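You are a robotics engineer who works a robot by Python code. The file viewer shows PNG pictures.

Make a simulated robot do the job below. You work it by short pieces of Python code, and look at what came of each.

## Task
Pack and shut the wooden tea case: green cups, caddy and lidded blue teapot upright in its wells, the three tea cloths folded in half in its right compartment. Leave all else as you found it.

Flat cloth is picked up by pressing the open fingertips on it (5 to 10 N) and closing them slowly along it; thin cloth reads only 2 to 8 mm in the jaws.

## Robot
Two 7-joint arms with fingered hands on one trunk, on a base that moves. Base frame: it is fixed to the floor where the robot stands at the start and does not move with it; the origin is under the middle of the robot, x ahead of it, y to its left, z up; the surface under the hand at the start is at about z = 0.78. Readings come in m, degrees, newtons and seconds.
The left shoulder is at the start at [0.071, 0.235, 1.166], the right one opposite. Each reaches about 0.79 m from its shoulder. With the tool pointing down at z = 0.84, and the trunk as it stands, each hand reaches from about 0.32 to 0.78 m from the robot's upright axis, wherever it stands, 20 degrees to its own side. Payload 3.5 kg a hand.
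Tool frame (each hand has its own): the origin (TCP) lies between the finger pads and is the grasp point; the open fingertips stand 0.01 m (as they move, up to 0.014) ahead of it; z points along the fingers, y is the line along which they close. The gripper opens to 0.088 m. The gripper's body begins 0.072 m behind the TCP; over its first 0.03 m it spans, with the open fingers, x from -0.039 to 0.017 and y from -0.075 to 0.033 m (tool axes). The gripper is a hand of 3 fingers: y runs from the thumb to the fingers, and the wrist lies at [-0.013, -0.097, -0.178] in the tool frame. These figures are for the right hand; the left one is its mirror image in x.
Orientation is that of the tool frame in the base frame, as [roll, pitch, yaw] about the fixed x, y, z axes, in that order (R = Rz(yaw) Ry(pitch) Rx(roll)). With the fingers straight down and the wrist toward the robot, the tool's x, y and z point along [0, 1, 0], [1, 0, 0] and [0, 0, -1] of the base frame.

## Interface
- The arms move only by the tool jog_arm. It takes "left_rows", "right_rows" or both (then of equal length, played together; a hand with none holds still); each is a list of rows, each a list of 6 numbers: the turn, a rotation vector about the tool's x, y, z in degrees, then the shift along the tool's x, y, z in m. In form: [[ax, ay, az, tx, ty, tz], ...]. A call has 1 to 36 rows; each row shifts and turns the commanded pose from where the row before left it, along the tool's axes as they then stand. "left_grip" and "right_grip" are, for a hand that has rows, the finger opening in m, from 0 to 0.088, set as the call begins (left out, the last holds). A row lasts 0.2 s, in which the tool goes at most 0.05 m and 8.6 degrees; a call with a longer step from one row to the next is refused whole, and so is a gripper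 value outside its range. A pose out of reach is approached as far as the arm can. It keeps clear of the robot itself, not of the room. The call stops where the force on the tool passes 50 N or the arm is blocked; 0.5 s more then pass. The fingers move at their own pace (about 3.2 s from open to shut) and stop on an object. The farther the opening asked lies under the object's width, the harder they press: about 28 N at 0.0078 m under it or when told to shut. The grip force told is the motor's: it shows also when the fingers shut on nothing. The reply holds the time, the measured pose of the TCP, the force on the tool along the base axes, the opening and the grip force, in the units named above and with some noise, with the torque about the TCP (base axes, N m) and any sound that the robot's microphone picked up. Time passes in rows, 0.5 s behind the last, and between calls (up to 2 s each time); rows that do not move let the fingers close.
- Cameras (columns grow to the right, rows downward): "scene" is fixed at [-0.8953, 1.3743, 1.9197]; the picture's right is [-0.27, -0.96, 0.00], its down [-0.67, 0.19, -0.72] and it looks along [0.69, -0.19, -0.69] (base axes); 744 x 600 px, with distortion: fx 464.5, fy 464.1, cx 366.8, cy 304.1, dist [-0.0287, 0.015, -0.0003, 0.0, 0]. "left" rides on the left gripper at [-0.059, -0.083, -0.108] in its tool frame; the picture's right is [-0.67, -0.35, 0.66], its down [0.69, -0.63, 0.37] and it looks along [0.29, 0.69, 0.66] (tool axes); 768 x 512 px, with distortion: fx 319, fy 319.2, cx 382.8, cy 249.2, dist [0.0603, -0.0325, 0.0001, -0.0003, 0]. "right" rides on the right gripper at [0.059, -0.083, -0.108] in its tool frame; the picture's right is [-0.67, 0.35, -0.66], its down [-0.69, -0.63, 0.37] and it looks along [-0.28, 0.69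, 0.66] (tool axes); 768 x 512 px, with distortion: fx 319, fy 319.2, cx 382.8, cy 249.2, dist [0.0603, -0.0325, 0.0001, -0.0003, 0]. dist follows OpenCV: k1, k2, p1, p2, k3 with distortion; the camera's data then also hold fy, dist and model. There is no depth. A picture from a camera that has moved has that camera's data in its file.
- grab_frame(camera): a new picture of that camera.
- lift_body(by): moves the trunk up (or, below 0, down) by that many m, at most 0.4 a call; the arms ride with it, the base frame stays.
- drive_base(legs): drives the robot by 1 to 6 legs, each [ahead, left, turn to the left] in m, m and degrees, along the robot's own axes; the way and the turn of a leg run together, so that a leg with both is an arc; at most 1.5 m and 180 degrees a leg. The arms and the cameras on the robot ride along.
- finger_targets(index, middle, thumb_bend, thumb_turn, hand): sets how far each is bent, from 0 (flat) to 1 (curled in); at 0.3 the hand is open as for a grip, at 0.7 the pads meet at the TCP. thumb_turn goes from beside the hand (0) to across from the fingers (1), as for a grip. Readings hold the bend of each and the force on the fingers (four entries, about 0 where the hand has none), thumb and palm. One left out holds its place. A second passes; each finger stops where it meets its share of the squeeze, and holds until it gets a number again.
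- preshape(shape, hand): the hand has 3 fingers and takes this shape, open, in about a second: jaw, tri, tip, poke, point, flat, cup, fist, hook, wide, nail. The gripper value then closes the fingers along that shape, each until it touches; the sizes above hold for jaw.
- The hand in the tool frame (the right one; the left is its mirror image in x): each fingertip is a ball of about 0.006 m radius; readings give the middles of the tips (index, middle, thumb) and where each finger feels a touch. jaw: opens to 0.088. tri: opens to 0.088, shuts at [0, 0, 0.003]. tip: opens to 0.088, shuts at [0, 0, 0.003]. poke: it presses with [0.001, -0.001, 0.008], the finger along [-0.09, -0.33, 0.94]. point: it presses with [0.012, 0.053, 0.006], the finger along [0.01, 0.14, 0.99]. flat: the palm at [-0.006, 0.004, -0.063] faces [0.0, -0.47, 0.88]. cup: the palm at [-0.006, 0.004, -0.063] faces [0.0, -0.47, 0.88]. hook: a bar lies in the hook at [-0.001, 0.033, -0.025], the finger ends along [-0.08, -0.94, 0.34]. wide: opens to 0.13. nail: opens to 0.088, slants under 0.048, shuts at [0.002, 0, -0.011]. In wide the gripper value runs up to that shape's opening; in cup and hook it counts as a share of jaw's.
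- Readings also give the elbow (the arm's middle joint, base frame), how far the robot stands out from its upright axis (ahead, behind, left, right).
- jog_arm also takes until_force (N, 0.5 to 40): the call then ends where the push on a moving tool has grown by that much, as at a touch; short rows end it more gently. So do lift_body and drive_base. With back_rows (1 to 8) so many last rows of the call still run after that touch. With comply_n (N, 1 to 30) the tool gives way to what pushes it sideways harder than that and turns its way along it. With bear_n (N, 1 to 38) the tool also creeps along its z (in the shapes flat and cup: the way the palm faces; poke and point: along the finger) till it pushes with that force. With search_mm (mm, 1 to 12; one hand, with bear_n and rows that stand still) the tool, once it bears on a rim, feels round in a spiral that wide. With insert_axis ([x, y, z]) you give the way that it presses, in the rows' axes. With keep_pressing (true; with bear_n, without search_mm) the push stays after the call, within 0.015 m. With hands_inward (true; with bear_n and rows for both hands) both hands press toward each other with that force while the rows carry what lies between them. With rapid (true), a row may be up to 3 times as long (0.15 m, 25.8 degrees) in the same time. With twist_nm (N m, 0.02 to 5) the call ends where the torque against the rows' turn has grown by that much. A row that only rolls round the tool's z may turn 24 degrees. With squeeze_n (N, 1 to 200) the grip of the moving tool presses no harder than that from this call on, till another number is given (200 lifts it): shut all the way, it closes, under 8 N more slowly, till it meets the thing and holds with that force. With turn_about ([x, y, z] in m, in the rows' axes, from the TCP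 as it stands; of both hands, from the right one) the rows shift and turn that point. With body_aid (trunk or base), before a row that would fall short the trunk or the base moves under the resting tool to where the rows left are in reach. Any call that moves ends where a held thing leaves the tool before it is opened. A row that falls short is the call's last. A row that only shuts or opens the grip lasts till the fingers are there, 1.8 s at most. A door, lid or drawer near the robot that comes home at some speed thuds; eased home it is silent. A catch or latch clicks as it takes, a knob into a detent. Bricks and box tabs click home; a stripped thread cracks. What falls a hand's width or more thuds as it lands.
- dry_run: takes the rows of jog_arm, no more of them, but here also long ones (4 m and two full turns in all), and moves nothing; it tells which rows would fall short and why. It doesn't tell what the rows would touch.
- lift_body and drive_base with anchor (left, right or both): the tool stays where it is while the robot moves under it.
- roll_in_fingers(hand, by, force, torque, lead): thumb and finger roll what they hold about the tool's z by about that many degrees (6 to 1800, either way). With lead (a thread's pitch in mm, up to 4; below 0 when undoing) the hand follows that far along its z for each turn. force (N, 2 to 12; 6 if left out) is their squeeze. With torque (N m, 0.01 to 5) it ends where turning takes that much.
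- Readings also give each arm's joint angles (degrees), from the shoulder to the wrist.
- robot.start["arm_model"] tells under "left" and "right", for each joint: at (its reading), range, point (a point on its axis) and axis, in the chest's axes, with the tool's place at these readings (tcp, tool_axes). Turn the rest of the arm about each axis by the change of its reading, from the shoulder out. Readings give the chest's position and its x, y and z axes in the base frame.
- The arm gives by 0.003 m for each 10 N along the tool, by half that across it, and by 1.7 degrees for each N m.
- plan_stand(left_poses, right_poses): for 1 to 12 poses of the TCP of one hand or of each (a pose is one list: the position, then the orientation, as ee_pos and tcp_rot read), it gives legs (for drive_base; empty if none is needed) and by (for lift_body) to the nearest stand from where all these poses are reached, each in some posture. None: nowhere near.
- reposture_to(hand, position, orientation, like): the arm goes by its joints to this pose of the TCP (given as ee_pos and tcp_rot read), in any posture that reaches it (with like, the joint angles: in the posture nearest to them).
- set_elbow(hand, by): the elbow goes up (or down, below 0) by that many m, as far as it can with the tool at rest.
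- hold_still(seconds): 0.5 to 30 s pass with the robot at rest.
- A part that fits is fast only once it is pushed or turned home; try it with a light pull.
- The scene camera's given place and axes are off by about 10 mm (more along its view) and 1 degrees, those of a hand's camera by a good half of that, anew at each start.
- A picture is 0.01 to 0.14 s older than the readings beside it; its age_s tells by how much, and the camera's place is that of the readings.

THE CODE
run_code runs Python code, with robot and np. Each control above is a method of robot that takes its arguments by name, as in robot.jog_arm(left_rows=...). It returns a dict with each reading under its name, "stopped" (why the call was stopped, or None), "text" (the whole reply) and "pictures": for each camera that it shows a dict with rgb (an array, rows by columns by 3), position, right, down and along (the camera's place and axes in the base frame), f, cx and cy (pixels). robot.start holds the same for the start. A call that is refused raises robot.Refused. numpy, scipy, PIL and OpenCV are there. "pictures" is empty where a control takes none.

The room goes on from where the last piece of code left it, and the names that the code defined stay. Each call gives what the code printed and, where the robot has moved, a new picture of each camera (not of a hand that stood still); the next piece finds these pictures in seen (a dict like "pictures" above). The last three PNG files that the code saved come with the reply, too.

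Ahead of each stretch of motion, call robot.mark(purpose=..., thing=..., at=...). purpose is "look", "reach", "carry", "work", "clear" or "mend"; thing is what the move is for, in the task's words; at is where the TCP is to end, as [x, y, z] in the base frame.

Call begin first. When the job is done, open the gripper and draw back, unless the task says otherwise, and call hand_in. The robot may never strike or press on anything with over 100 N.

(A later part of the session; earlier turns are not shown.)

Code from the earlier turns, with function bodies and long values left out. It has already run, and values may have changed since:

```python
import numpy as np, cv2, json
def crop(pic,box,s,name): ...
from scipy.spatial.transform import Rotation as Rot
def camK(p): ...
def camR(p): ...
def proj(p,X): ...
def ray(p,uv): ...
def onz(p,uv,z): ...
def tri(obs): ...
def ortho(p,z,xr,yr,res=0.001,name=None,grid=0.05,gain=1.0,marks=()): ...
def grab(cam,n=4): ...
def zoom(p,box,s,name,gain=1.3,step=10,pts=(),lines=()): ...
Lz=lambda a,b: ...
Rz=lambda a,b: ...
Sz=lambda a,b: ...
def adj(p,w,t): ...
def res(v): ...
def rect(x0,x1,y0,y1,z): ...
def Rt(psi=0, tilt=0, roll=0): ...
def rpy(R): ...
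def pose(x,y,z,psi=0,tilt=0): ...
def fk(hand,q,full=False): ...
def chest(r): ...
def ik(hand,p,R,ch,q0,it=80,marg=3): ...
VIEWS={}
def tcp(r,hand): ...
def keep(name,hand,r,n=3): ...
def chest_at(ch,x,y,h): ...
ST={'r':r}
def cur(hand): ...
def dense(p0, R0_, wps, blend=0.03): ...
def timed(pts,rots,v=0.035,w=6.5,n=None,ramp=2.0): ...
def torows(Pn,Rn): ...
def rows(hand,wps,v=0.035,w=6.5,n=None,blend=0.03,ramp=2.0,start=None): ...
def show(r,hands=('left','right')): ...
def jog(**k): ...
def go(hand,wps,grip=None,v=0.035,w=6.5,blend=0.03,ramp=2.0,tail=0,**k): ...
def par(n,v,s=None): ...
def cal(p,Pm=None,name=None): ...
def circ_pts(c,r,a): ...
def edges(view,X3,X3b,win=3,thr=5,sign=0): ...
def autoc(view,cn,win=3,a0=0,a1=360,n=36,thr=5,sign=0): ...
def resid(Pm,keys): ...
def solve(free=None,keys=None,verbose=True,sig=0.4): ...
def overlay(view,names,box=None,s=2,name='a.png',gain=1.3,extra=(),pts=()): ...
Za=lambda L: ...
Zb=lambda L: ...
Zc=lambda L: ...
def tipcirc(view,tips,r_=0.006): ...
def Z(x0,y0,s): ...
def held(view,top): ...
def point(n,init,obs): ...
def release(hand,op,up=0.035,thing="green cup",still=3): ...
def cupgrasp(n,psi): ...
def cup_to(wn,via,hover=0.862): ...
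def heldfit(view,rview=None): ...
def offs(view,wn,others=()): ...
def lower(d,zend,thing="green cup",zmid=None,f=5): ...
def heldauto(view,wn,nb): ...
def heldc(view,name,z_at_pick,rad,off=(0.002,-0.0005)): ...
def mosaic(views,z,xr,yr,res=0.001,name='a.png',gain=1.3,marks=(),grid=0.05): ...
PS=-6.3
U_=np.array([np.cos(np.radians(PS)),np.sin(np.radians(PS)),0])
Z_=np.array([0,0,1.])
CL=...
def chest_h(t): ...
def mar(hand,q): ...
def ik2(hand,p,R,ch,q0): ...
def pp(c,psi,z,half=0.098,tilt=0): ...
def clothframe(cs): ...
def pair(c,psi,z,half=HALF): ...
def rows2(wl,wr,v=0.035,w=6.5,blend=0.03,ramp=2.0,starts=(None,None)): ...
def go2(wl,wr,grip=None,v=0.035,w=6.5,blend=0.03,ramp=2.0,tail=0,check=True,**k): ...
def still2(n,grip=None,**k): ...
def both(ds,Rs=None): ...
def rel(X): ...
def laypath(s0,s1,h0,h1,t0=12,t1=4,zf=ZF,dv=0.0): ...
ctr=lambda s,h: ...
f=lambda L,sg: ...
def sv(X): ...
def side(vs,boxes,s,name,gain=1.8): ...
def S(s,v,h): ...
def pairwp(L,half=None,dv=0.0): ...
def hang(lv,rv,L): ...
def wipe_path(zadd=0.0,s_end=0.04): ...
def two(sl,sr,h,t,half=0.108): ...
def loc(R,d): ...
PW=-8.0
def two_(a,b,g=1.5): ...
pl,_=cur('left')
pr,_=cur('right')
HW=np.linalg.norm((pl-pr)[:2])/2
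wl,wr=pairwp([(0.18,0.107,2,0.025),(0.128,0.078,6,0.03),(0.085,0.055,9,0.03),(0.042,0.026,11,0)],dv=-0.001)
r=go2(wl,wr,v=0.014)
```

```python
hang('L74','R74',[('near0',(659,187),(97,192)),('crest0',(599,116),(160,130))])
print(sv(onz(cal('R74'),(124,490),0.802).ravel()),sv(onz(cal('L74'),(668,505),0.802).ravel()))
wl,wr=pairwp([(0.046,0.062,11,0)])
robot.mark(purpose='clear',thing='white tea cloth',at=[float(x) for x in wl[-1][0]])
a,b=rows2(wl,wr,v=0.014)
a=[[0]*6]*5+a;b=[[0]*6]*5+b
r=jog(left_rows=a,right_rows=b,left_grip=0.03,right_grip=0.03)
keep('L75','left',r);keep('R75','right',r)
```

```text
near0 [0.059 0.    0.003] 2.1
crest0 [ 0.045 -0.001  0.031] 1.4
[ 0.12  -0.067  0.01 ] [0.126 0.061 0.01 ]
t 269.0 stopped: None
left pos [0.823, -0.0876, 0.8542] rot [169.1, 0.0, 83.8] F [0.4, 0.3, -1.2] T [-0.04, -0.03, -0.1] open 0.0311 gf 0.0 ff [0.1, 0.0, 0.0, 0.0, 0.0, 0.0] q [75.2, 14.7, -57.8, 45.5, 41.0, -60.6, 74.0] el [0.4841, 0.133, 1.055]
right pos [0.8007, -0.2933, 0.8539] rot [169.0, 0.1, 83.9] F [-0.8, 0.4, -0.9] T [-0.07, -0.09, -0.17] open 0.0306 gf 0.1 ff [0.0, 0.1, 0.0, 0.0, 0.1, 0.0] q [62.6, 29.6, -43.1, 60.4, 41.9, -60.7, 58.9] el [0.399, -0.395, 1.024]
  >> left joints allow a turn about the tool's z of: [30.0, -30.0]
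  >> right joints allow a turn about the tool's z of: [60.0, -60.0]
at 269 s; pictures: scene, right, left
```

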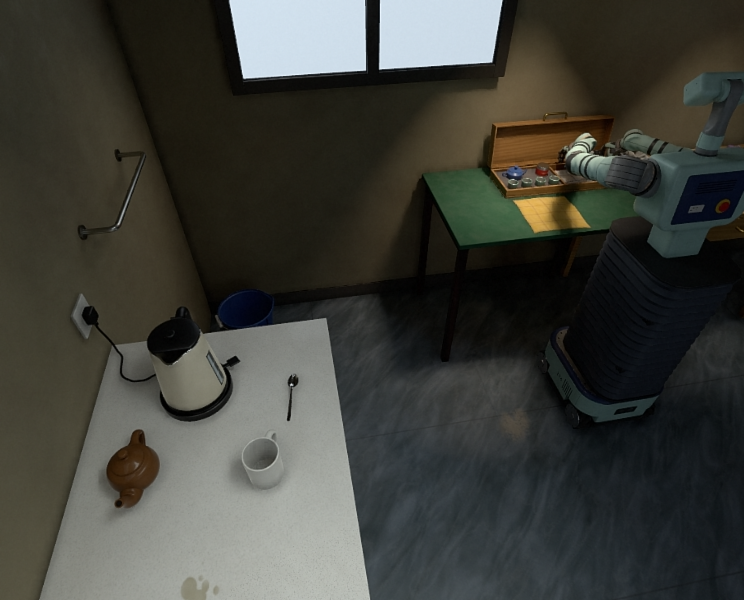

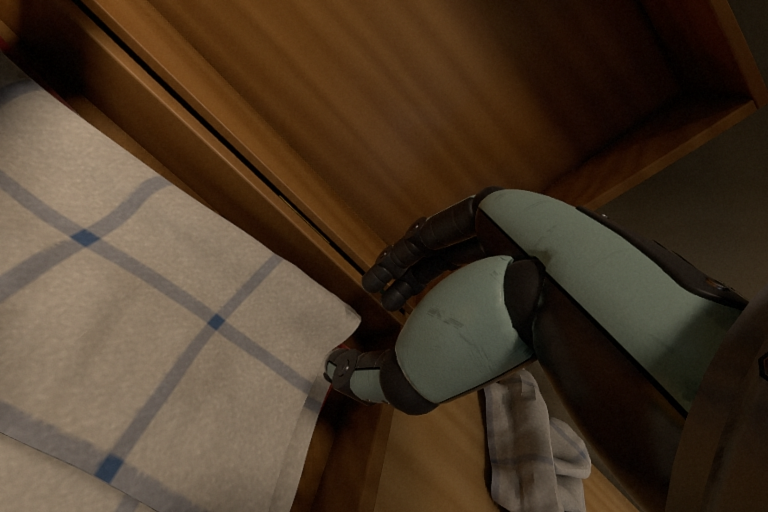

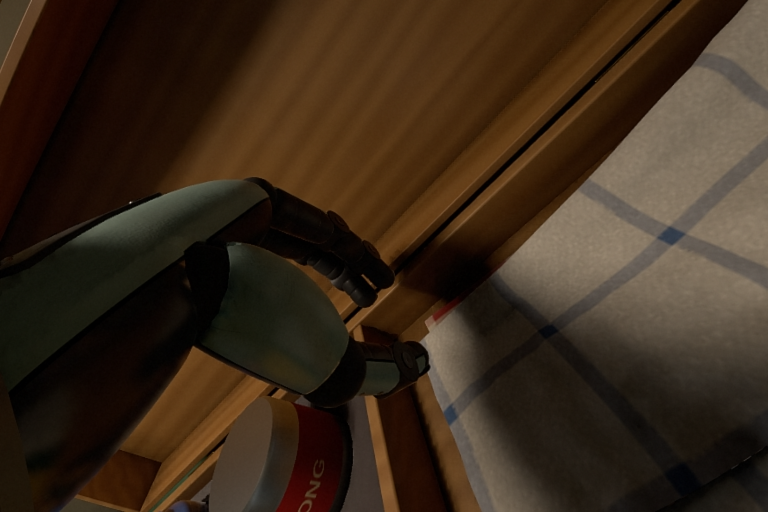

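```python
wl,wr=pairwp([(0.11,0.082,7,0.04),(0.175,0.085,2,0)])
robot.mark(purpose='clear',thing='white tea cloth',at=[float(x) for x in wl[-1][0]])
r=go2(wl,wr,v=0.03)
keep('L76','left',r);keep('R76','right',r)
mosaic(['L76','R76'],0.798,(0.64,0.90),(-0.35,-0.03),0.0004,'c.png',gain=1.6,grid=0.02)
zoom(VIEWS['L76'],(340,0,768,400),2.4,'a.png',gain=2.0,step=20)
zoom(VIEWS['R76'],(0,0,430,400),2.4,'b.png',gain=1.6,step=20)
```

```text
t 271.4 stopped: None
left pos [0.6952, -0.0731, 0.8759] rot [177.5, -0.2, 83.6] F [-1.2, 1.6, -1.3] T [-0.16, -0.02, -0.14] open 0.0311 gf 0.1 ff [0.1, 0.0, 0.1, 0.0, 0.0, 0.0] q [63.7, 25.9, -52.7, 88.0, 54.4, -98.0, 93.4] el [0.47, 0.211, 1.019]
right pos [0.6726, -0.2787, 0.8773] rot [177.8, -0.1, 83.3] F [0.3, 1.2, 0.2] T [0.16, 0.19, -0.23] open 0.0306 gf 0.1 ff [0.0, 0.1, 0.1, 0.0, 0.0, 0.0] q [50.5, 40.2, -38.6, 97.9, 56.5, -93.4, 78.3] el [0.345, -0.457, 1.001]
  >> left joints allow a turn about the tool's z of: [120.0, -90.0]
  >> right joints allow a turn about the tool's z of: [80.0, -130.0]
at 271 s; pictures: scene, right, left, c.png, a.png, b.png
```

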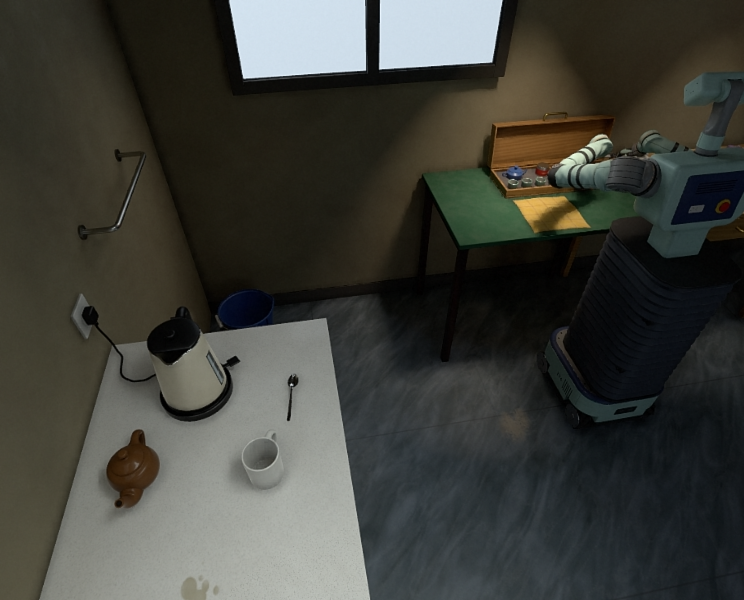

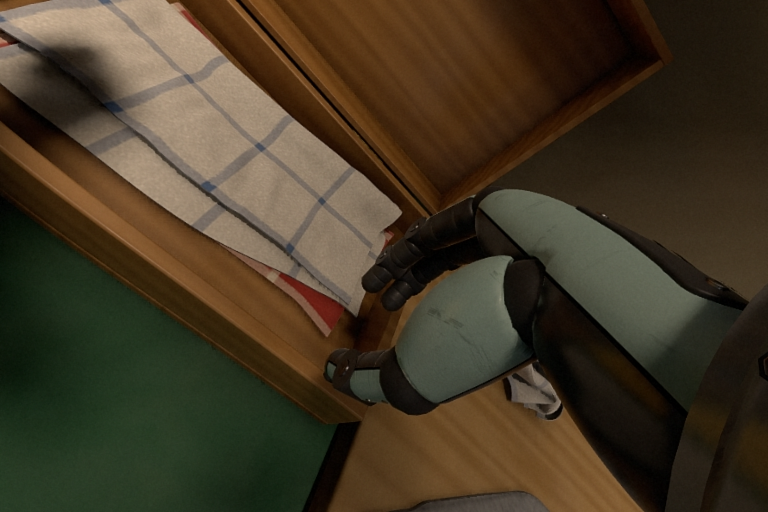

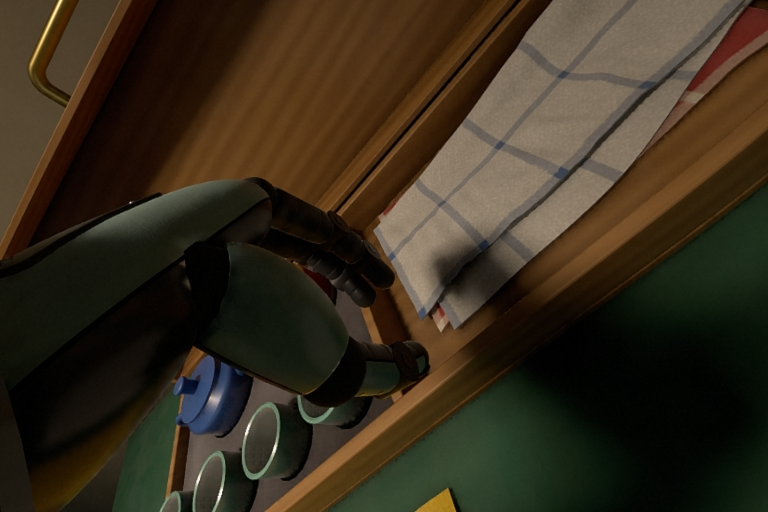

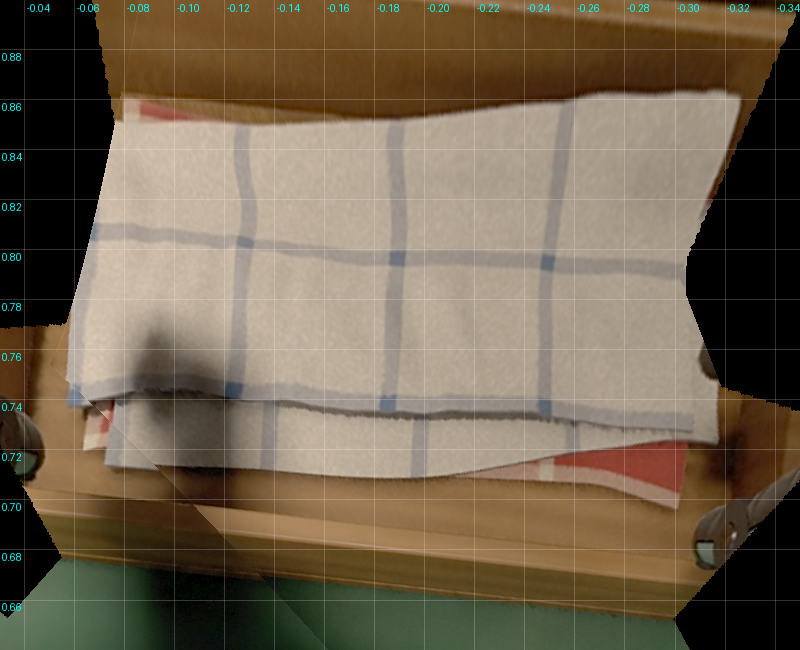

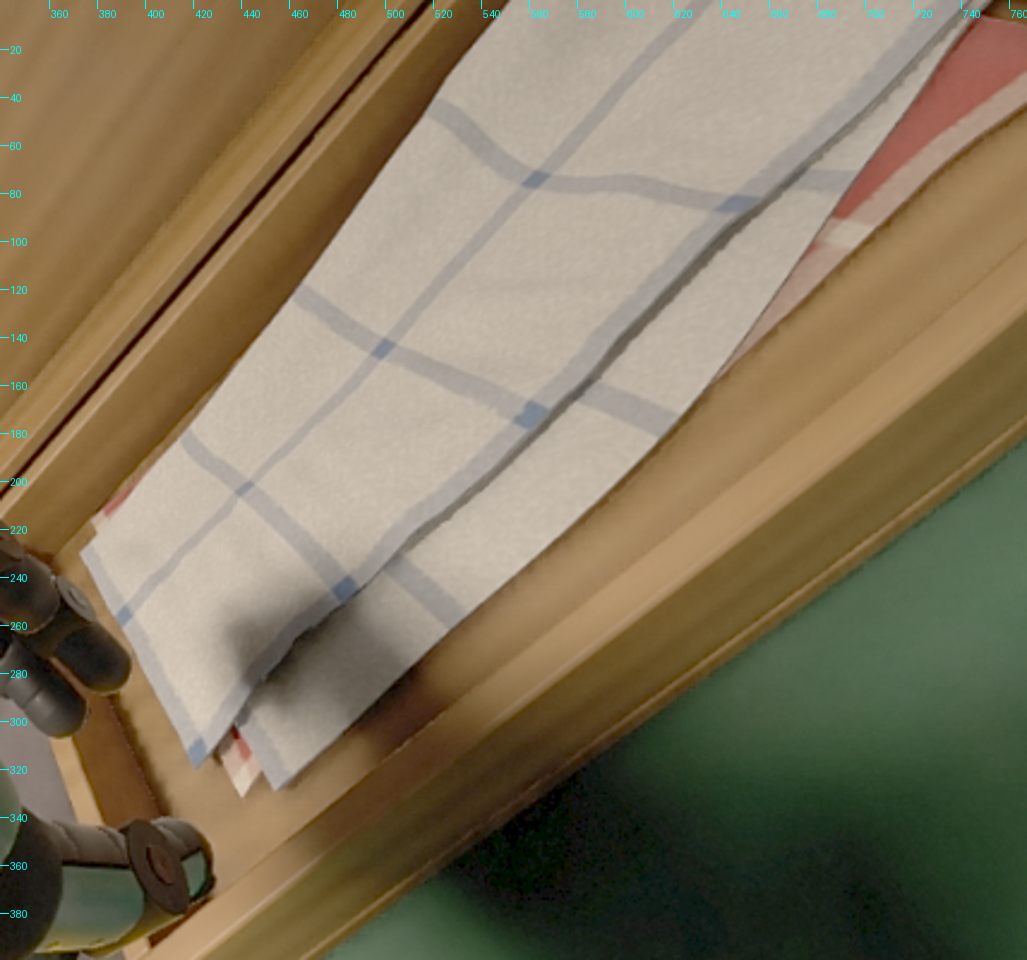

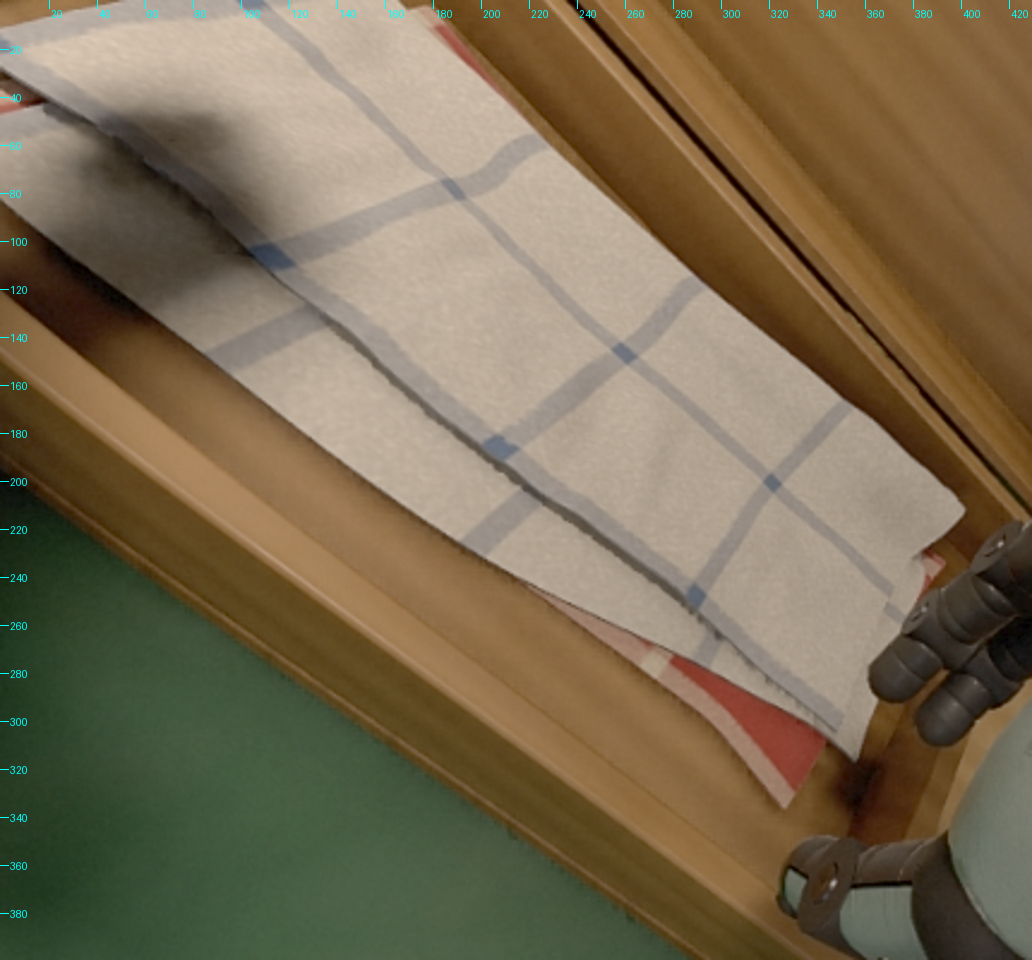

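```python
X,e=tri([(cal('R76'),(402,212)),(cal('R75'),(361,320))]);print('foldR',sv(X),e)
hang('L76','R76',[('f.06',(416,182),(221,58)),('f0',(464,121),(289,117)),('f-.06',(520,43),(352,168)),('n0',(498,145),(259,146)),('e0',(560,172),(207,186)),('b0',(618,177),(197,229))])
for n,c,uv,z in [('topL',cal('L76'),(422,320),0.80),('botL',cal('L76'),(455,329),0.797),('topR',cal('R76'),(348,304),0.80),('botR',cal('R76'),(357,317),0.797),('redR',cal('R76'),(327,336),0.795),('redL',cal('L76'),(441,332),0.796)]:
    print(n,sv(onz(c,uv,z).ravel()))
cy,py=clothframe(CL['yellow']);print(cy,py)
yl,yr=pair(cy,py,0.79,0.102);print(yl,yr)
uy=Rot.from_euler('z',py,degrees=True).apply([1,0,0])
pl,_=cur('left');pr,_=cur('right')
wl=[(S(0.25,0.17,0.09),Rt(py,0),0.05),(yl+Z_*0.06+uy*0.02,Rt(py,0),0.03),(yl,Rt(py,0),0)]
wr=[(S(0.25,-0.03,0.09),Rt(py,0),0.05),(yr+Z_*0.06+uy*0.02,Rt(py,0),0.03),(yr,Rt(py,0),0)]
a,b=rows2(wl,wr,v=0.04);print(len(a),robot.dry_run(left_rows=a,right_rows=b)['text'])
ch=chest(ST['r'])
for h,p in(('left',yl),('right',yr)):
    for dz in(0,0.06,0.135):
        print(h,dz,ik2(h,p+Z_*dz,Rt(py,0),ch,ST['r'][h+'_joint angles']))
```

```text
foldR [ 0.017 -0.119  0.03 ] [array([0.1, 0. ]), array([-0.1, -0. ])]
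f.06 [0.027 0.064 0.012] 0.0
f0 [0.025 0.003 0.017] 0.4
f-.06 [ 0.022 -0.06   0.026] 0.6
n0 [0.059 0.001 0.003] 0.5
e0 [ 0.122 -0.003  0.008] 0.5
b0 [ 0.145 -0.018  0.001] 1.0
topL [0.137 0.123 0.008]
botL [0.156 0.107 0.005]
topR [ 0.118 -0.124  0.008]
botR [ 0.12  -0.137  0.005]
redR [ 0.146 -0.124  0.003]
redL [0.151 0.117 0.004]
[0.5493 0.1329] -7.335504787060925
[0.5623 0.234  0.79  ] [0.5363 0.0317 0.79  ]
12 every row is in reach
left fingertips at the last pose, as now bent (base frame): [[0.583, 0.226, 0.787], [0.585, 0.24, 0.787], [0.542, 0.237, 0.788]]
right fingertips at the last pose, as now bent (base frame): [[0.556, 0.034, 0.787], [0.555, 0.02, 0.786], [0.513, 0.035, 0.787]]
left 0 (array([ 12.4119,  70.3207, -31.4495, 120.6457,  45.6169, -63.1894,  72.5841]), np.float64(4.033534731431494e-06), array([0.271 , 0.4561, 1.0379]))
left 0.06 (array([  9.7253,  70.9826, -18.4677, 127.0747,  58.2467, -73.9942,  70.2505]), np.float64(4.906025082072943e-06), array([0.2643, 0.4609, 1.0452]))
left 0.135 (array([ 11.8498,  74.8979,  -7.2562, 132.071 ,  74.4253, -85.1311,  72.4288]), np.float64(4.308279943803966e-06), array([0.2727, 0.4674, 1.0713]))
right 0 (array([  72.3375,    4.2674,  -83.5532,   85.469 ,   60.257 , -107.7121,  135.3498]), np.float64(7.857582780831647e-07), array([ 0.4164, -0.2505,  1.0189]))
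right 0.06 (array([  75.7137,    6.149 ,  -77.0525,   92.1925,   69.318 , -118.6158,  138.3628]), np.float64(6.966109502739221e-07), array([ 0.4273, -0.2554,  1.0394]))
right 0.135 (array([  83.9943,    8.4196,  -71.5352,   97.2931,   83.8888, -128.2751,  144.1645]), np.float64(3.9971845657385825e-06), array([ 0.4441, -0.2553,  1.0857]))
at 271 s; pictures: scene
```

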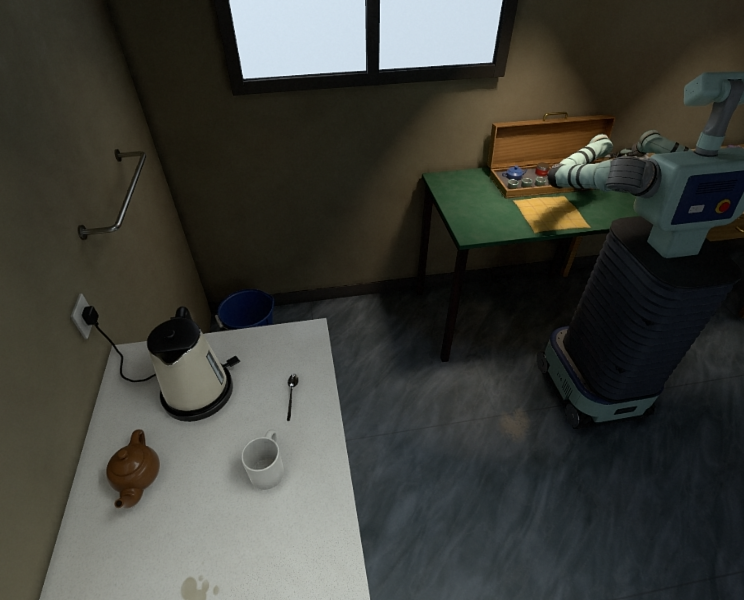

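```python
PY=py
wl=[(S(0.24,0.19,0.09),Rt(PY,0),0.06),(yl+Z_*0.07+uy*0.015,Rt(PY,0),0.03),(yl+Z_*0.035,Rt(PY,0),0)]
wr=[(S(0.24,-0.015,0.09),Rt(PY,0),0.06),(yr+Z_*0.07+uy*0.015,Rt(PY,0),0.03),(yr+Z_*0.035,Rt(PY,0),0)]
robot.mark(purpose='reach',thing='yellow tea cloth',at=[float(x) for x in yl])
r=go2(wl,wr,v=0.036,grip=0.066)
keep('L77','left',r);keep('R77','right',r)
mosaic(['L77','R77'],0.7845,(0.42,0.72),(-0.03,0.30),0.0004,'c.png',marks=[yl[:2],yr[:2]]+CL['yellow'],gain=1.0,grid=0.02)
```

```text
t 275.1 stopped: None
left pos [0.5631, 0.2342, 0.8244] rot [-179.8, 0.1, 82.6] F [-0.9, 0.8, 1.4] T [0.17, 0.12, 0.05] open 0.0639 gf 0.0 ff [0.0, 0.0, 0.0, 0.0, 0.0, 0.0] q [16.9, 77.9, -33.7, 125.4, 50.6, -64.3, 77.6] el [0.283, 0.466, 1.078]
right pos [0.535, 0.0319, 0.8248] rot [-180.0, 0.0, 82.9] F [0.2, 1.5, 1.9] T [-0.1, 0.22, 0.04] open 0.0662 gf 0.0 ff [0.1, 0.0, 0.0, 0.0, 0.0, 0.1] q [54.2, -1.3, -62.2, 90.4, 47.7, -124.3, 121.1] el [0.362, -0.243, 0.949]
  >> left joints allow a turn about the tool's z of: [30.0, -60.0]
  >> right joints allow a turn about the tool's z of: [20.0, -170.0]
at 275 s; pictures: scene, right, left, c.png
```

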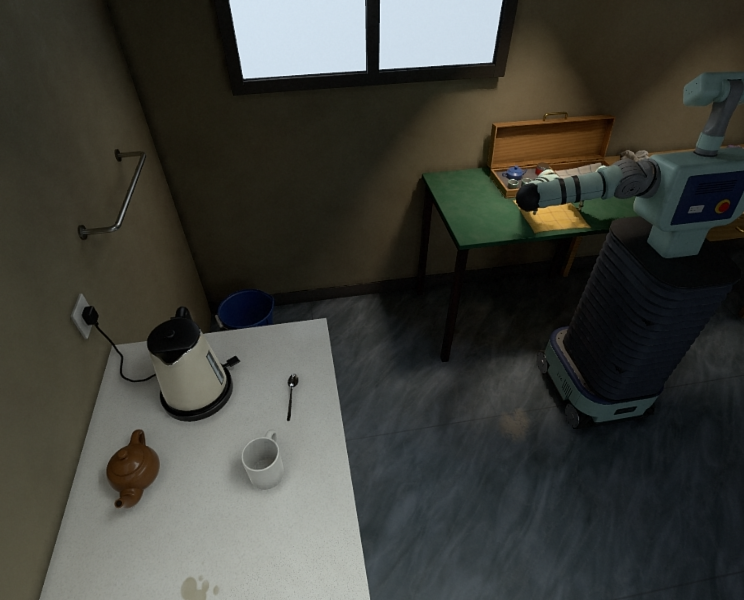

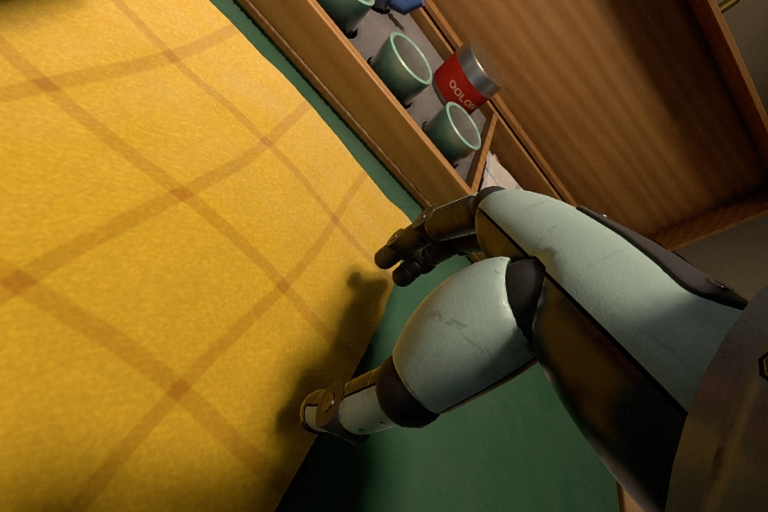

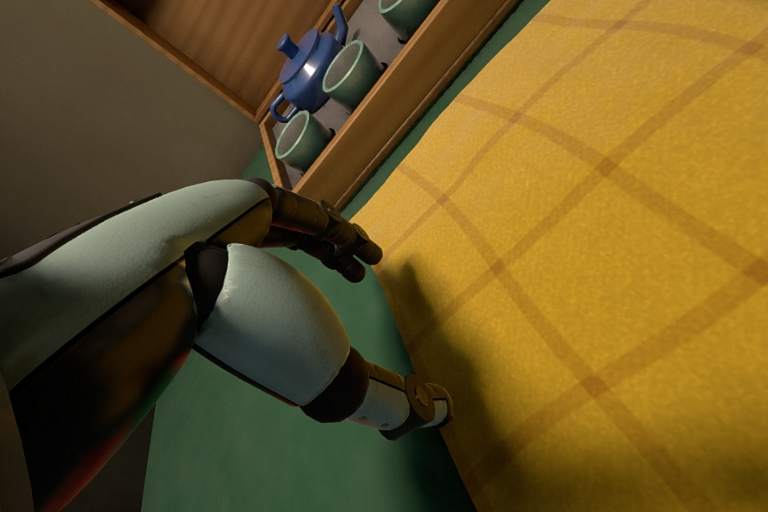

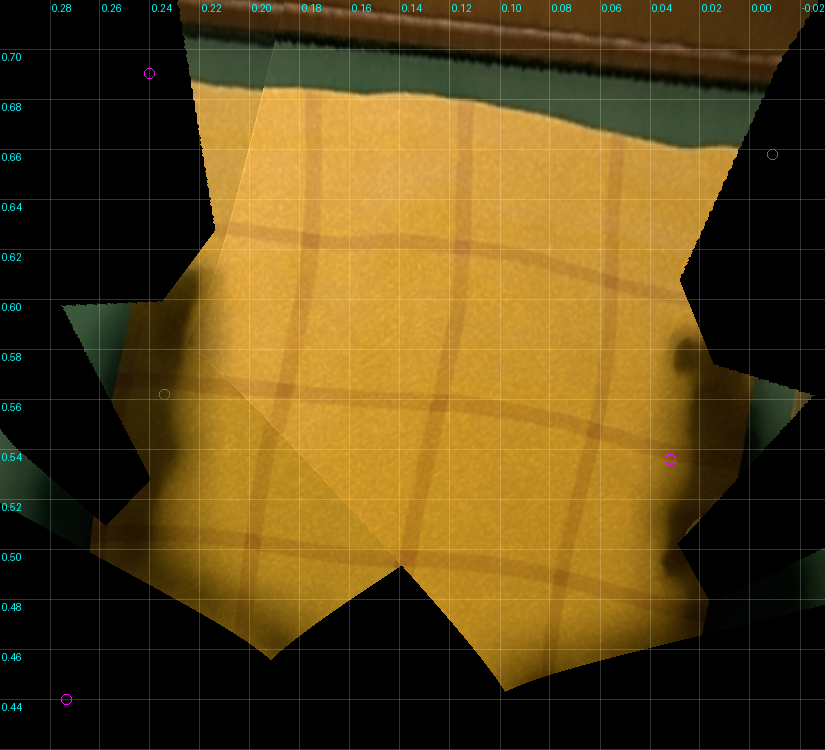

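```python
yl2=np.array([0.5655,0.231,0.7915]);yr2=np.array([0.538,0.0285,0.7915])
r=go2([(yl2,Rt(PY,0))],[(yr2,Rt(PY,0.3))],v=0.012)
r=still2(4,bear_n=9)
for h in('left','right'):
    p,R=cur(h);print(h,[(p+R@np.array(t)).round(4) for t in r[h+'_fingertips']])
r=still2(13,grip=0.013,squeeze_n=7,bear_n=9)
print(r['left_fingertips'],r['right_fingertips'])
keep('L78','left',r);keep('R78','right',r)
mosaic(['L78','R78'],0.7845,(0.42,0.72),(-0.03,0.30),0.0004,'c.png',gain=1.0,grid=0.02)
```

```text
t 276.5 stopped: None
left pos [0.5658, 0.231, 0.7919] rot [-179.8, 0.1, 82.6] F [-1.7, 0.3, 0.1] T [0.17, -0.25, 0.09] open 0.0639 gf 0.0 ff [0.0, 0.1, 0.0, 0.1, 0.0, 0.0] q [16.1, 72.7, -35.9, 121.2, 45.4, -62.6, 76.0] el [0.282, 0.458, 1.051]
right pos [0.5376, 0.0281, 0.7915] rot [-180.0, 0.0, 82.8] F [0.2, -0.8, 0.5] T [0.08, 0.17, 0.0] open 0.0665 gf 0.1 ff [0.0, 0.0, 0.2, 0.1, 0.0, 0.0] q [53.5, 0.0, -65.8, 86.8, 43.6, -116.3, 119.5] el [0.36, -0.249, 0.946]
  >> left joints allow a turn about the tool's z of: [30.0, -90.0]
  >> right joints allow a turn about the tool's z of: [20.0, -160.0]
t 277.8 stopped: None
left pos [0.5656, 0.2305, 0.7896] rot [179.5, -0.1, 82.6] F [-3.0, 2.2, 10.3] T [0.0, -0.52, 0.1] open 0.0639 gf 0.1 ff [0.0, 0.0, 0.0, 0.0, 0.0, 0.0] q [15.7, 72.0, -35.9, 120.7, 44.0, -62.2, 75.9] el [0.281, 0.457, 1.047]
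right pos [0.5372, 0.028, 0.7897] rot [179.7, 0.1, 82.8] F [0.5, -0.5, 8.9] T [0.17, 0.01, 0.01] open 0.066 gf 0.0 ff [0.1, 0.1, 0.1, 0.1, 0.1, 0.0] q [53.6, -0.1, -66.1, 86.1, 43.0, -115.6, 119.4] el [0.36, -0.249, 0.946]
  >> left_mean force: [-2.3, 1.96, 6.78]
  >> right_mean force: [0.17, -0.44, 6.92]
  >> left joints allow a turn about the tool's z of: [30.0, -90.0]
  >> right joints allow a turn about the tool's z of: [20.0, -160.0]
left [array([0.6028, 0.2207, 0.7871]), array([0.6056, 0.2348, 0.787 ]), array([0.5261, 0.2353, 0.787 ])]
right [array([0.5753, 0.0278, 0.7876]), array([0.5745, 0.014 , 0.7872]), array([0.4976, 0.0333, 0.7869])]
t 281.7 stopped: None
left pos [0.5672, 0.2296, 0.79] rot [179.5, 0.0, 82.4] F [3.5, -1.2, 8.7] T [0.1, -0.42, 0.05] open 0.0209 gf 6.7 ff [0.1, 0.1, 0.0, 0.0, 0.1, 0.1] q [15.8, 72.0, -35.8, 120.8, 44.0, -62.1, 75.8] el [0.281, 0.457, 1.048]
right pos [0.5396, 0.0282, 0.7896] rot [179.1, 0.2, 82.6] F [4.5, 1.5, 10.3] T [-0.22, -0.42, 0.05] open 0.0235 gf 7.0 ff [0.0, 0.0, 0.0, 0.0, 0.0, 0.0] q [53.6, -0.3, -66.3, 85.9, 42.3, -115.7, 119.6] el [0.36, -0.247, 0.946]
  >> left_mean force: [2.51, 0.18, 8.3]
  >> right_mean force: [1.87, 0.92, 8.51]
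  >> left joints allow a turn about the tool's z of: [30.0, -90.0]
  >> right joints allow a turn about the tool's z of: [20.0, -160.0]
[[-0.0049, 0.0082, 0.0021], [0.0086, 0.0253, 0.0024], [-0.0014, -0.0088, 0.0015]] [[0.0054, 0.006, 0.001], [-0.0101, 0.0276, 0.003], [0.001, -0.0103, 0.0015]]
at 282 s; pictures: scene, right, left, c.png
```

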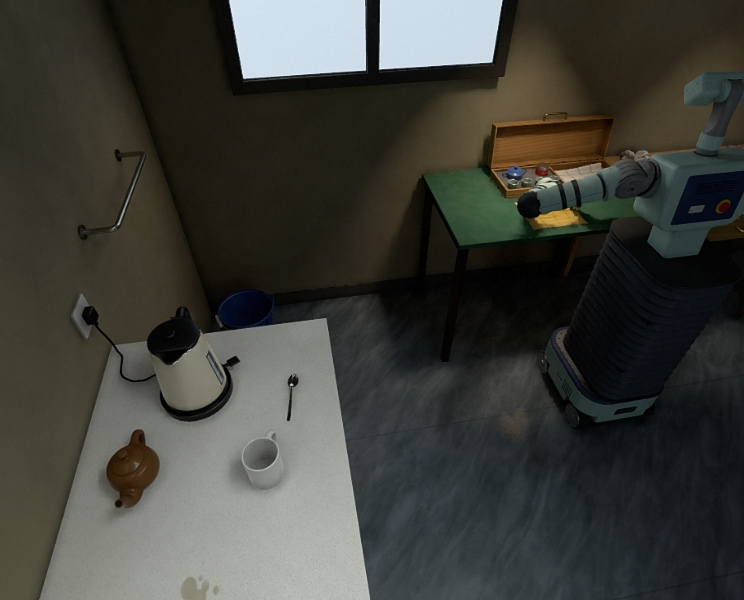

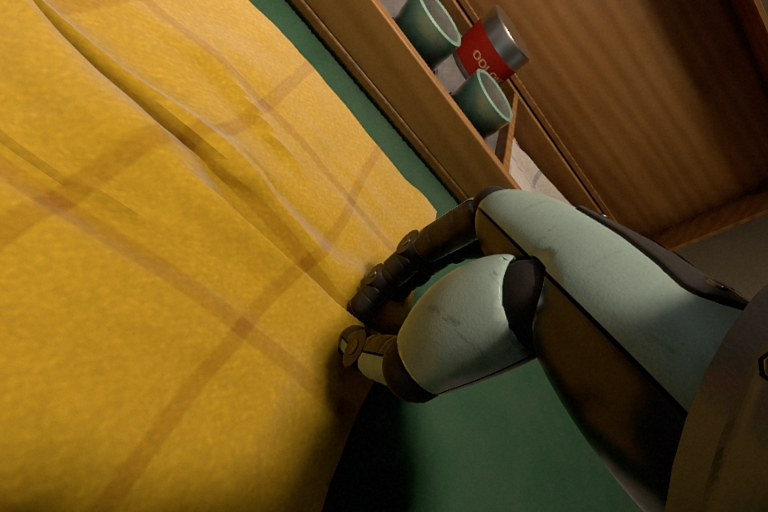

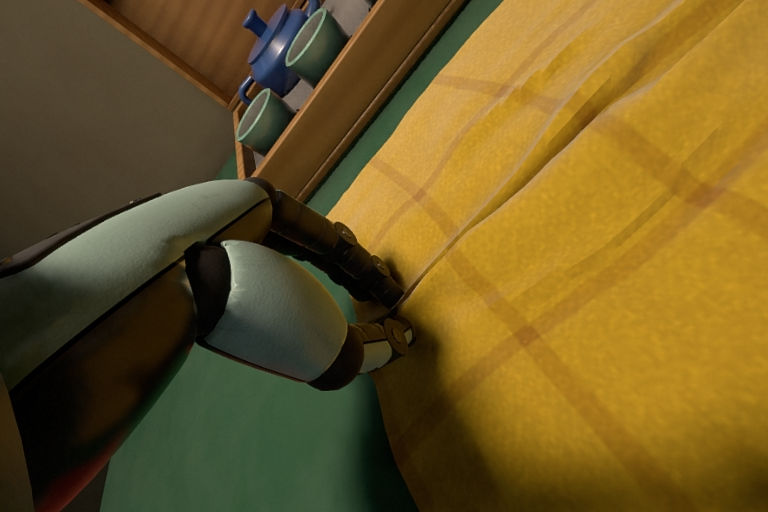

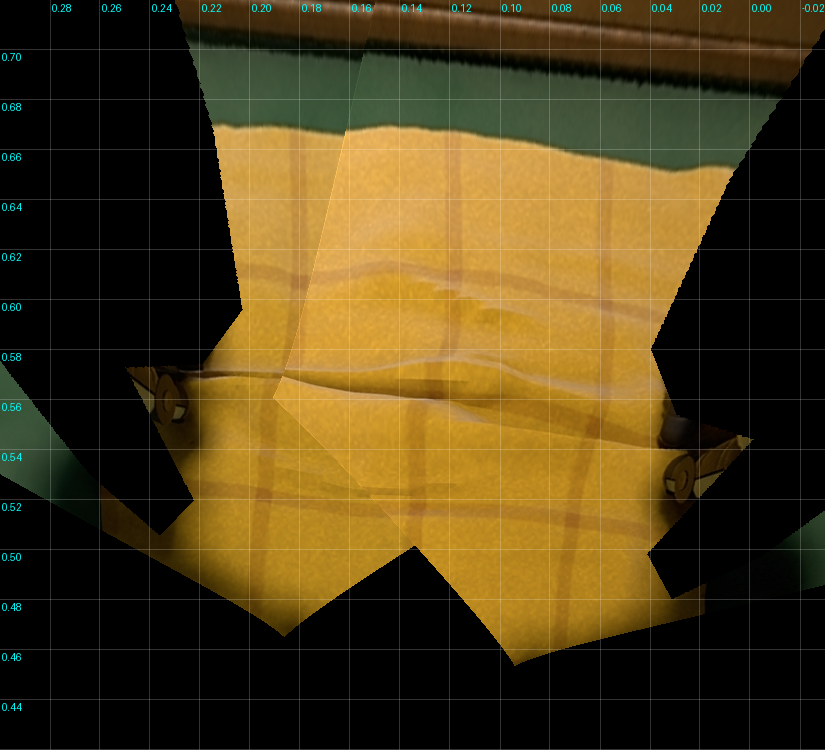

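```python
r=still2(6,grip=0.0,squeeze_n=20,bear_n=5)
print(r['left_fingertips'],r['right_fingertips'])
keep('L79','left',r);keep('R79','right',r)
zoom(VIEWS['L79'],(300,200,520,420),4,'a.png',gain=2.0,step=20)
zoom(VIEWS['R79'],(240,220,460,440),4,'b.png',gain=2.0,step=20)
mosaic(['L79','R79'],0.7845,(0.42,0.72),(-0.03,0.30),0.0004,'c.png',gain=1.0,grid=0.02)
```

```text
t 283.4 stopped: None
left pos [0.5656, 0.229, 0.7913] rot [-180.0, 0.3, 82.5] F [-1.0, -3.4, 4.2] T [-0.01, -0.08, -0.05] open 0.0041 gf 20.0 ff [0.0, 0.0, 0.0, 0.0, 0.0, 0.1] q [16.0, 72.4, -35.9, 121.0, 45.1, -62.4, 75.9] el [0.282, 0.457, 1.049]
right pos [0.5377, 0.028, 0.7883] rot [179.7, 0.1, 82.5] F [2.8, 1.0, 6.6] T [0.14, 0.07, -0.09] open 0.006 gf 20.1 ff [0.1, 0.1, 0.1, 0.1, 0.1, 0.0] q [53.3, -0.3, -66.1, 85.9, 42.6, -115.7, 119.6] el [0.359, -0.248, 0.945]
  >> left_mean force: [0.88, -1.41, 6.84]
  >> right_mean force: [2.23, 1.65, 4.67]
  >> left joints allow a turn about the tool's z of: [30.0, -80.0]
  >> right joints allow a turn about the tool's z of: [20.0, -160.0]
[[-0.005, 0.006, 0.0039], [0.0094, 0.0085, 0.001], [0.0007, -0.0044, 0.0008]] [[0.006, -0.0033, 0.0015], [-0.0098, 0.0103, 0.0015], [-0.0029, -0.0006, -0.0017]]
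at 284 s; pictures: scene, right, left, a.png, b.png, c.png
```

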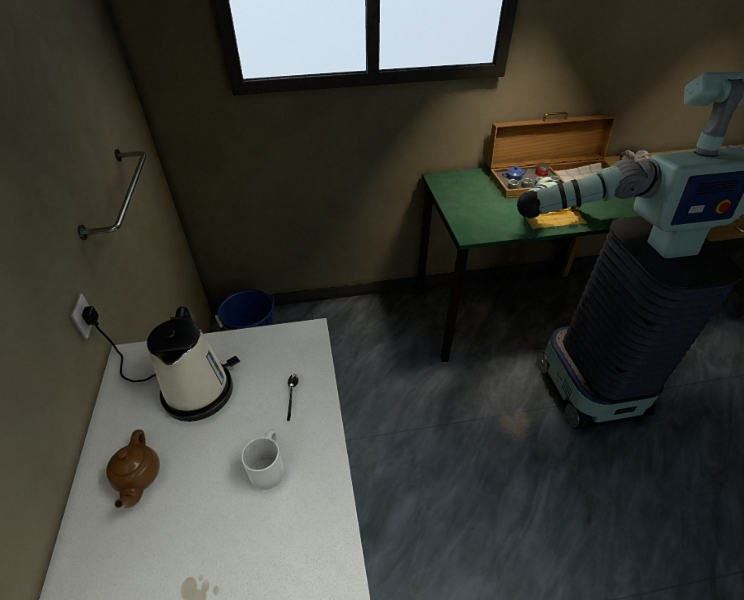

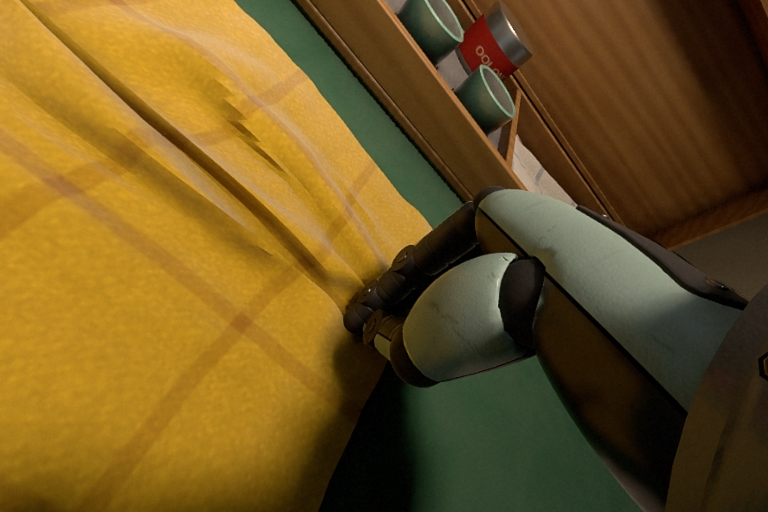

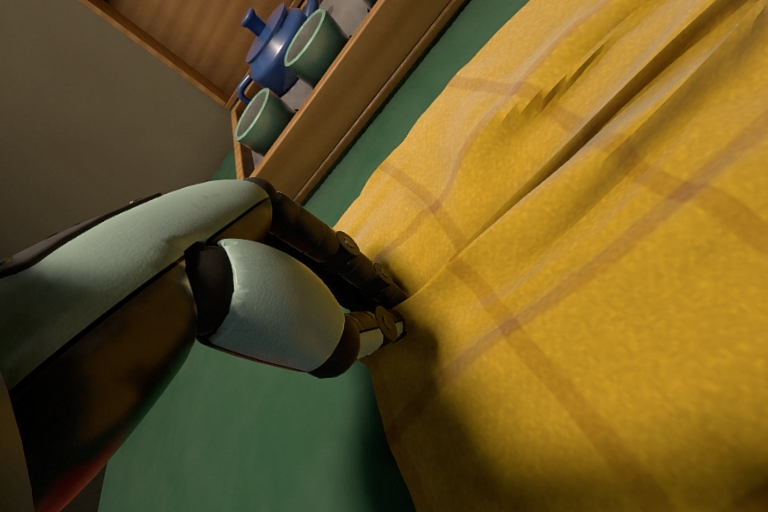

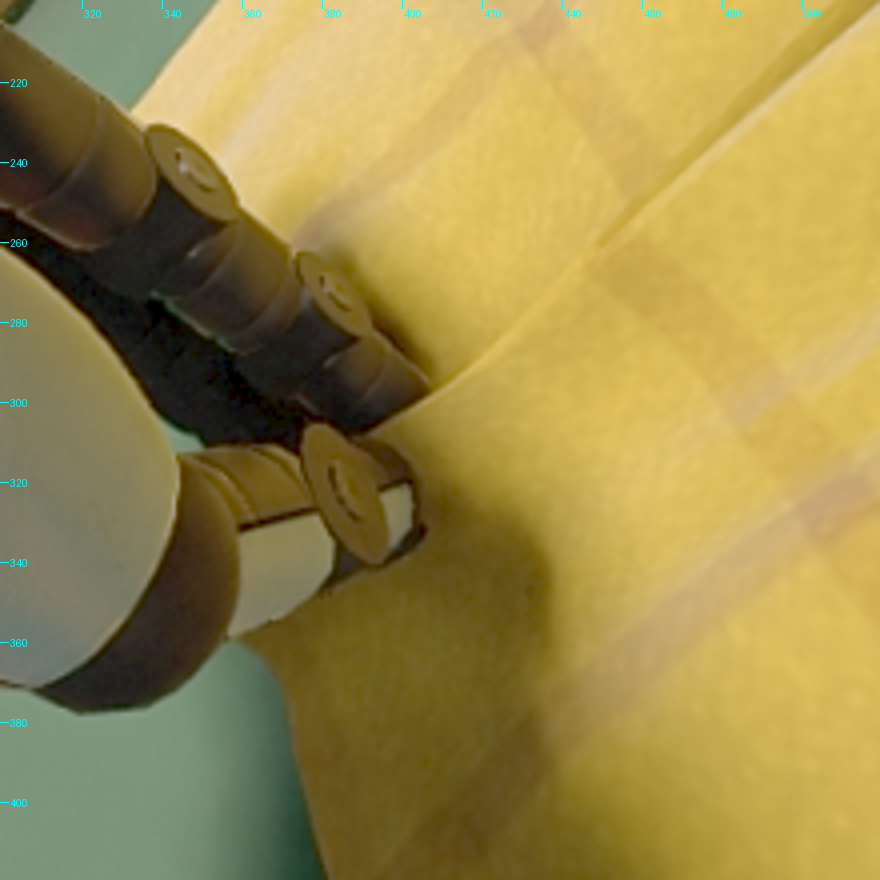

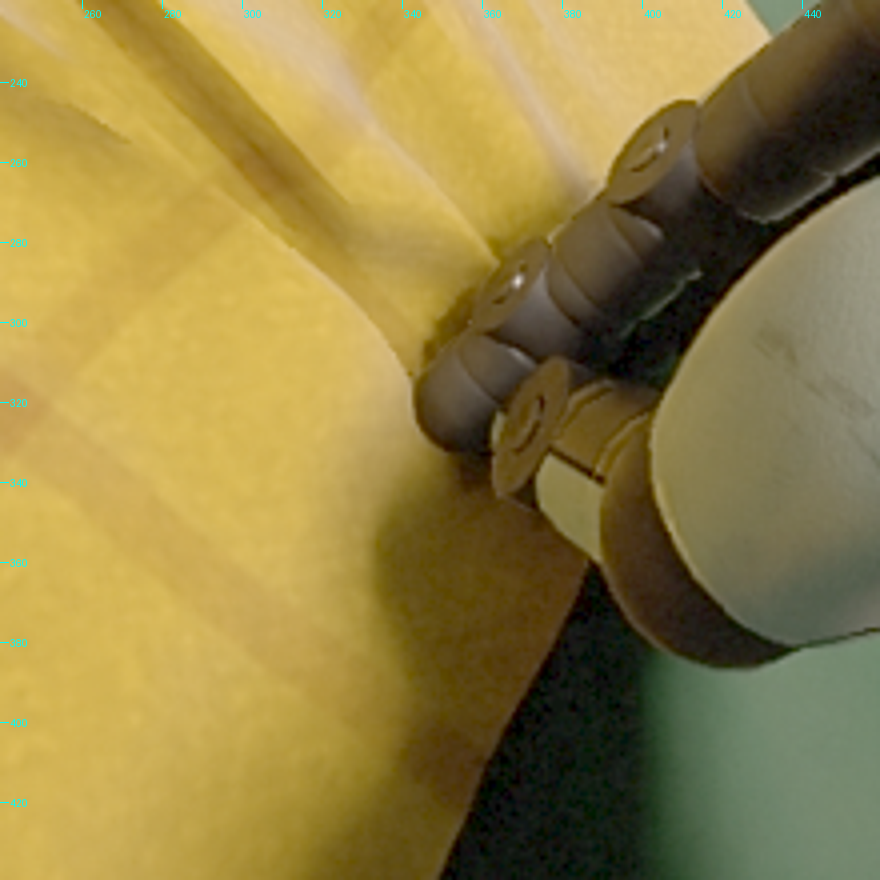

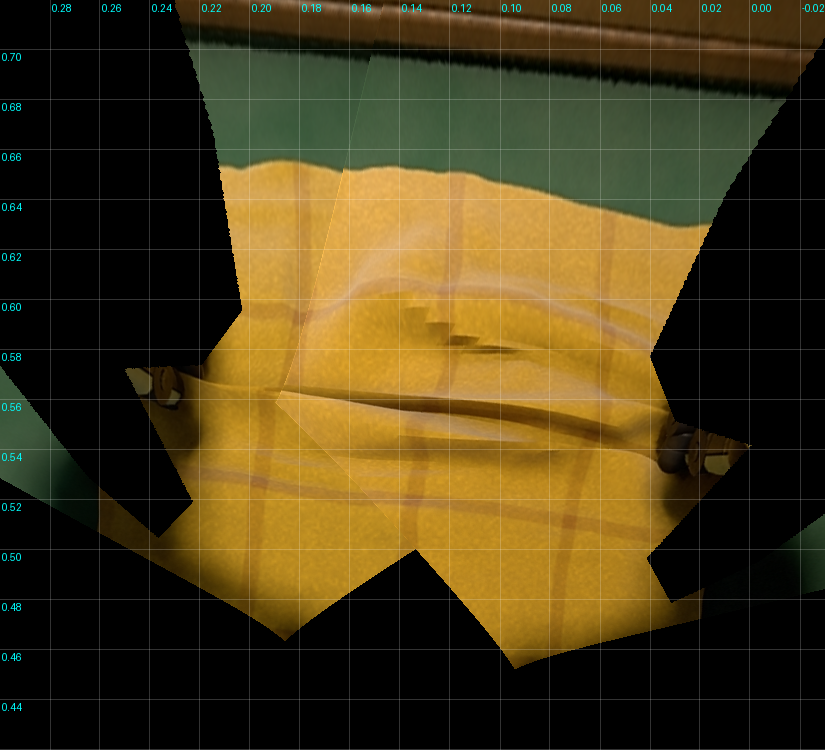

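```python
pl,_=cur('left');pr,_=cur('right');print(sv(pl),sv(pr))
HY=np.linalg.norm((pl-pr)[:2])/2;print(HY)
cv=(sv(pl)[1]+sv(pr)[1])/2;cs=(sv(pl)[0]+sv(pr)[0])/2
def pw(s_,v_,h,ps,bl,t=0):
    vv=Rot.from_euler('z',ps,degrees=True).apply([0,1,0]);c=S(s_,v_,h)
    return (c+vv*(HY+0.001),Rt(ps,t),bl),(c-vv*(HY+0.001),Rt(ps,t),bl)
path=[pw(cs,cv-0.003,0.045,PY,0.02),pw(cs-0.015,cv-0.04,0.10,PY,0.04),pw(cs-0.05,cv-0.14,0.13,-7,0.06),pw(0.25,0.06,0.137,PS,0.04),pw(0.228,0.0,0.135,PS,0)]
a,b=rows2([p[0] for p in path],[p[1] for p in path],v=0.025);print(len(a),robot.dry_run(left_rows=a,right_rows=b)['text'])
robot.mark(purpose='carry',thing='yellow tea cloth',at=[float(x) for x in S(0.047,HY,0.034)])
r=go2([path[0][0]],[path[0][1]],v=0.015)
print(r['left_fingertips'],r['right_fingertips'])
keep('L80','left',r);keep('R80','right',r)
```

```text
[ 0.337  0.389 -0.001] [ 0.343  0.187 -0.004]
0.10146355256938326
18 every row is in reach
left fingertips at the last pose, as now bent (base frame): [[0.648, -0.073, 0.919], [0.652, -0.058, 0.922], [0.639, -0.065, 0.922]]
right fingertips at the last pose, as now bent (base frame): [[0.618, -0.267, 0.923], [0.631, -0.282, 0.922], [0.621, -0.275, 0.925]]
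t 285.4 stopped: None
left pos [0.5646, 0.2281, 0.8352] rot [-179.9, -0.2, 82.6] F [-1.6, -3.3, 0.5] T [0.17, -0.13, -0.23] open 0.0005 gf 20.1 ff [0.0, 0.0, 0.1, 0.1, 0.0, 0.0] q [18.2, 77.9, -33.0, 126.9, 52.6, -67.4, 78.6] el [0.287, 0.465, 1.079]
right pos [0.5385, 0.0245, 0.8344] rot [-179.9, 0.0, 83.0] F [0.3, 4.3, -0.5] T [0.04, 0.11, -0.07] open 0.003 gf 19.6 ff [0.0, 0.0, 0.0, 0.1, 0.0, 0.1] q [53.4, -0.9, -59.7, 92.3, 48.2, -126.5, 119.7] el [0.361, -0.246, 0.9459]
  >> left joints allow a turn about the tool's z of: [30.0, -60.0]
  >> right joints allow a turn about the tool's z of: [20.0, -170.0]
[[-0.006, 0.0049, 0.0038], [0.0096, 0.0082, 0.0025], [0.0011, -0.0029, 0.0016]] [[0.0041, -0.0043, 0.0011], [-0.0102, 0.01, 0.0022], [-0.0027, -0.0003, -0.0003]]
at 286 s; pictures: scene, right, left
```

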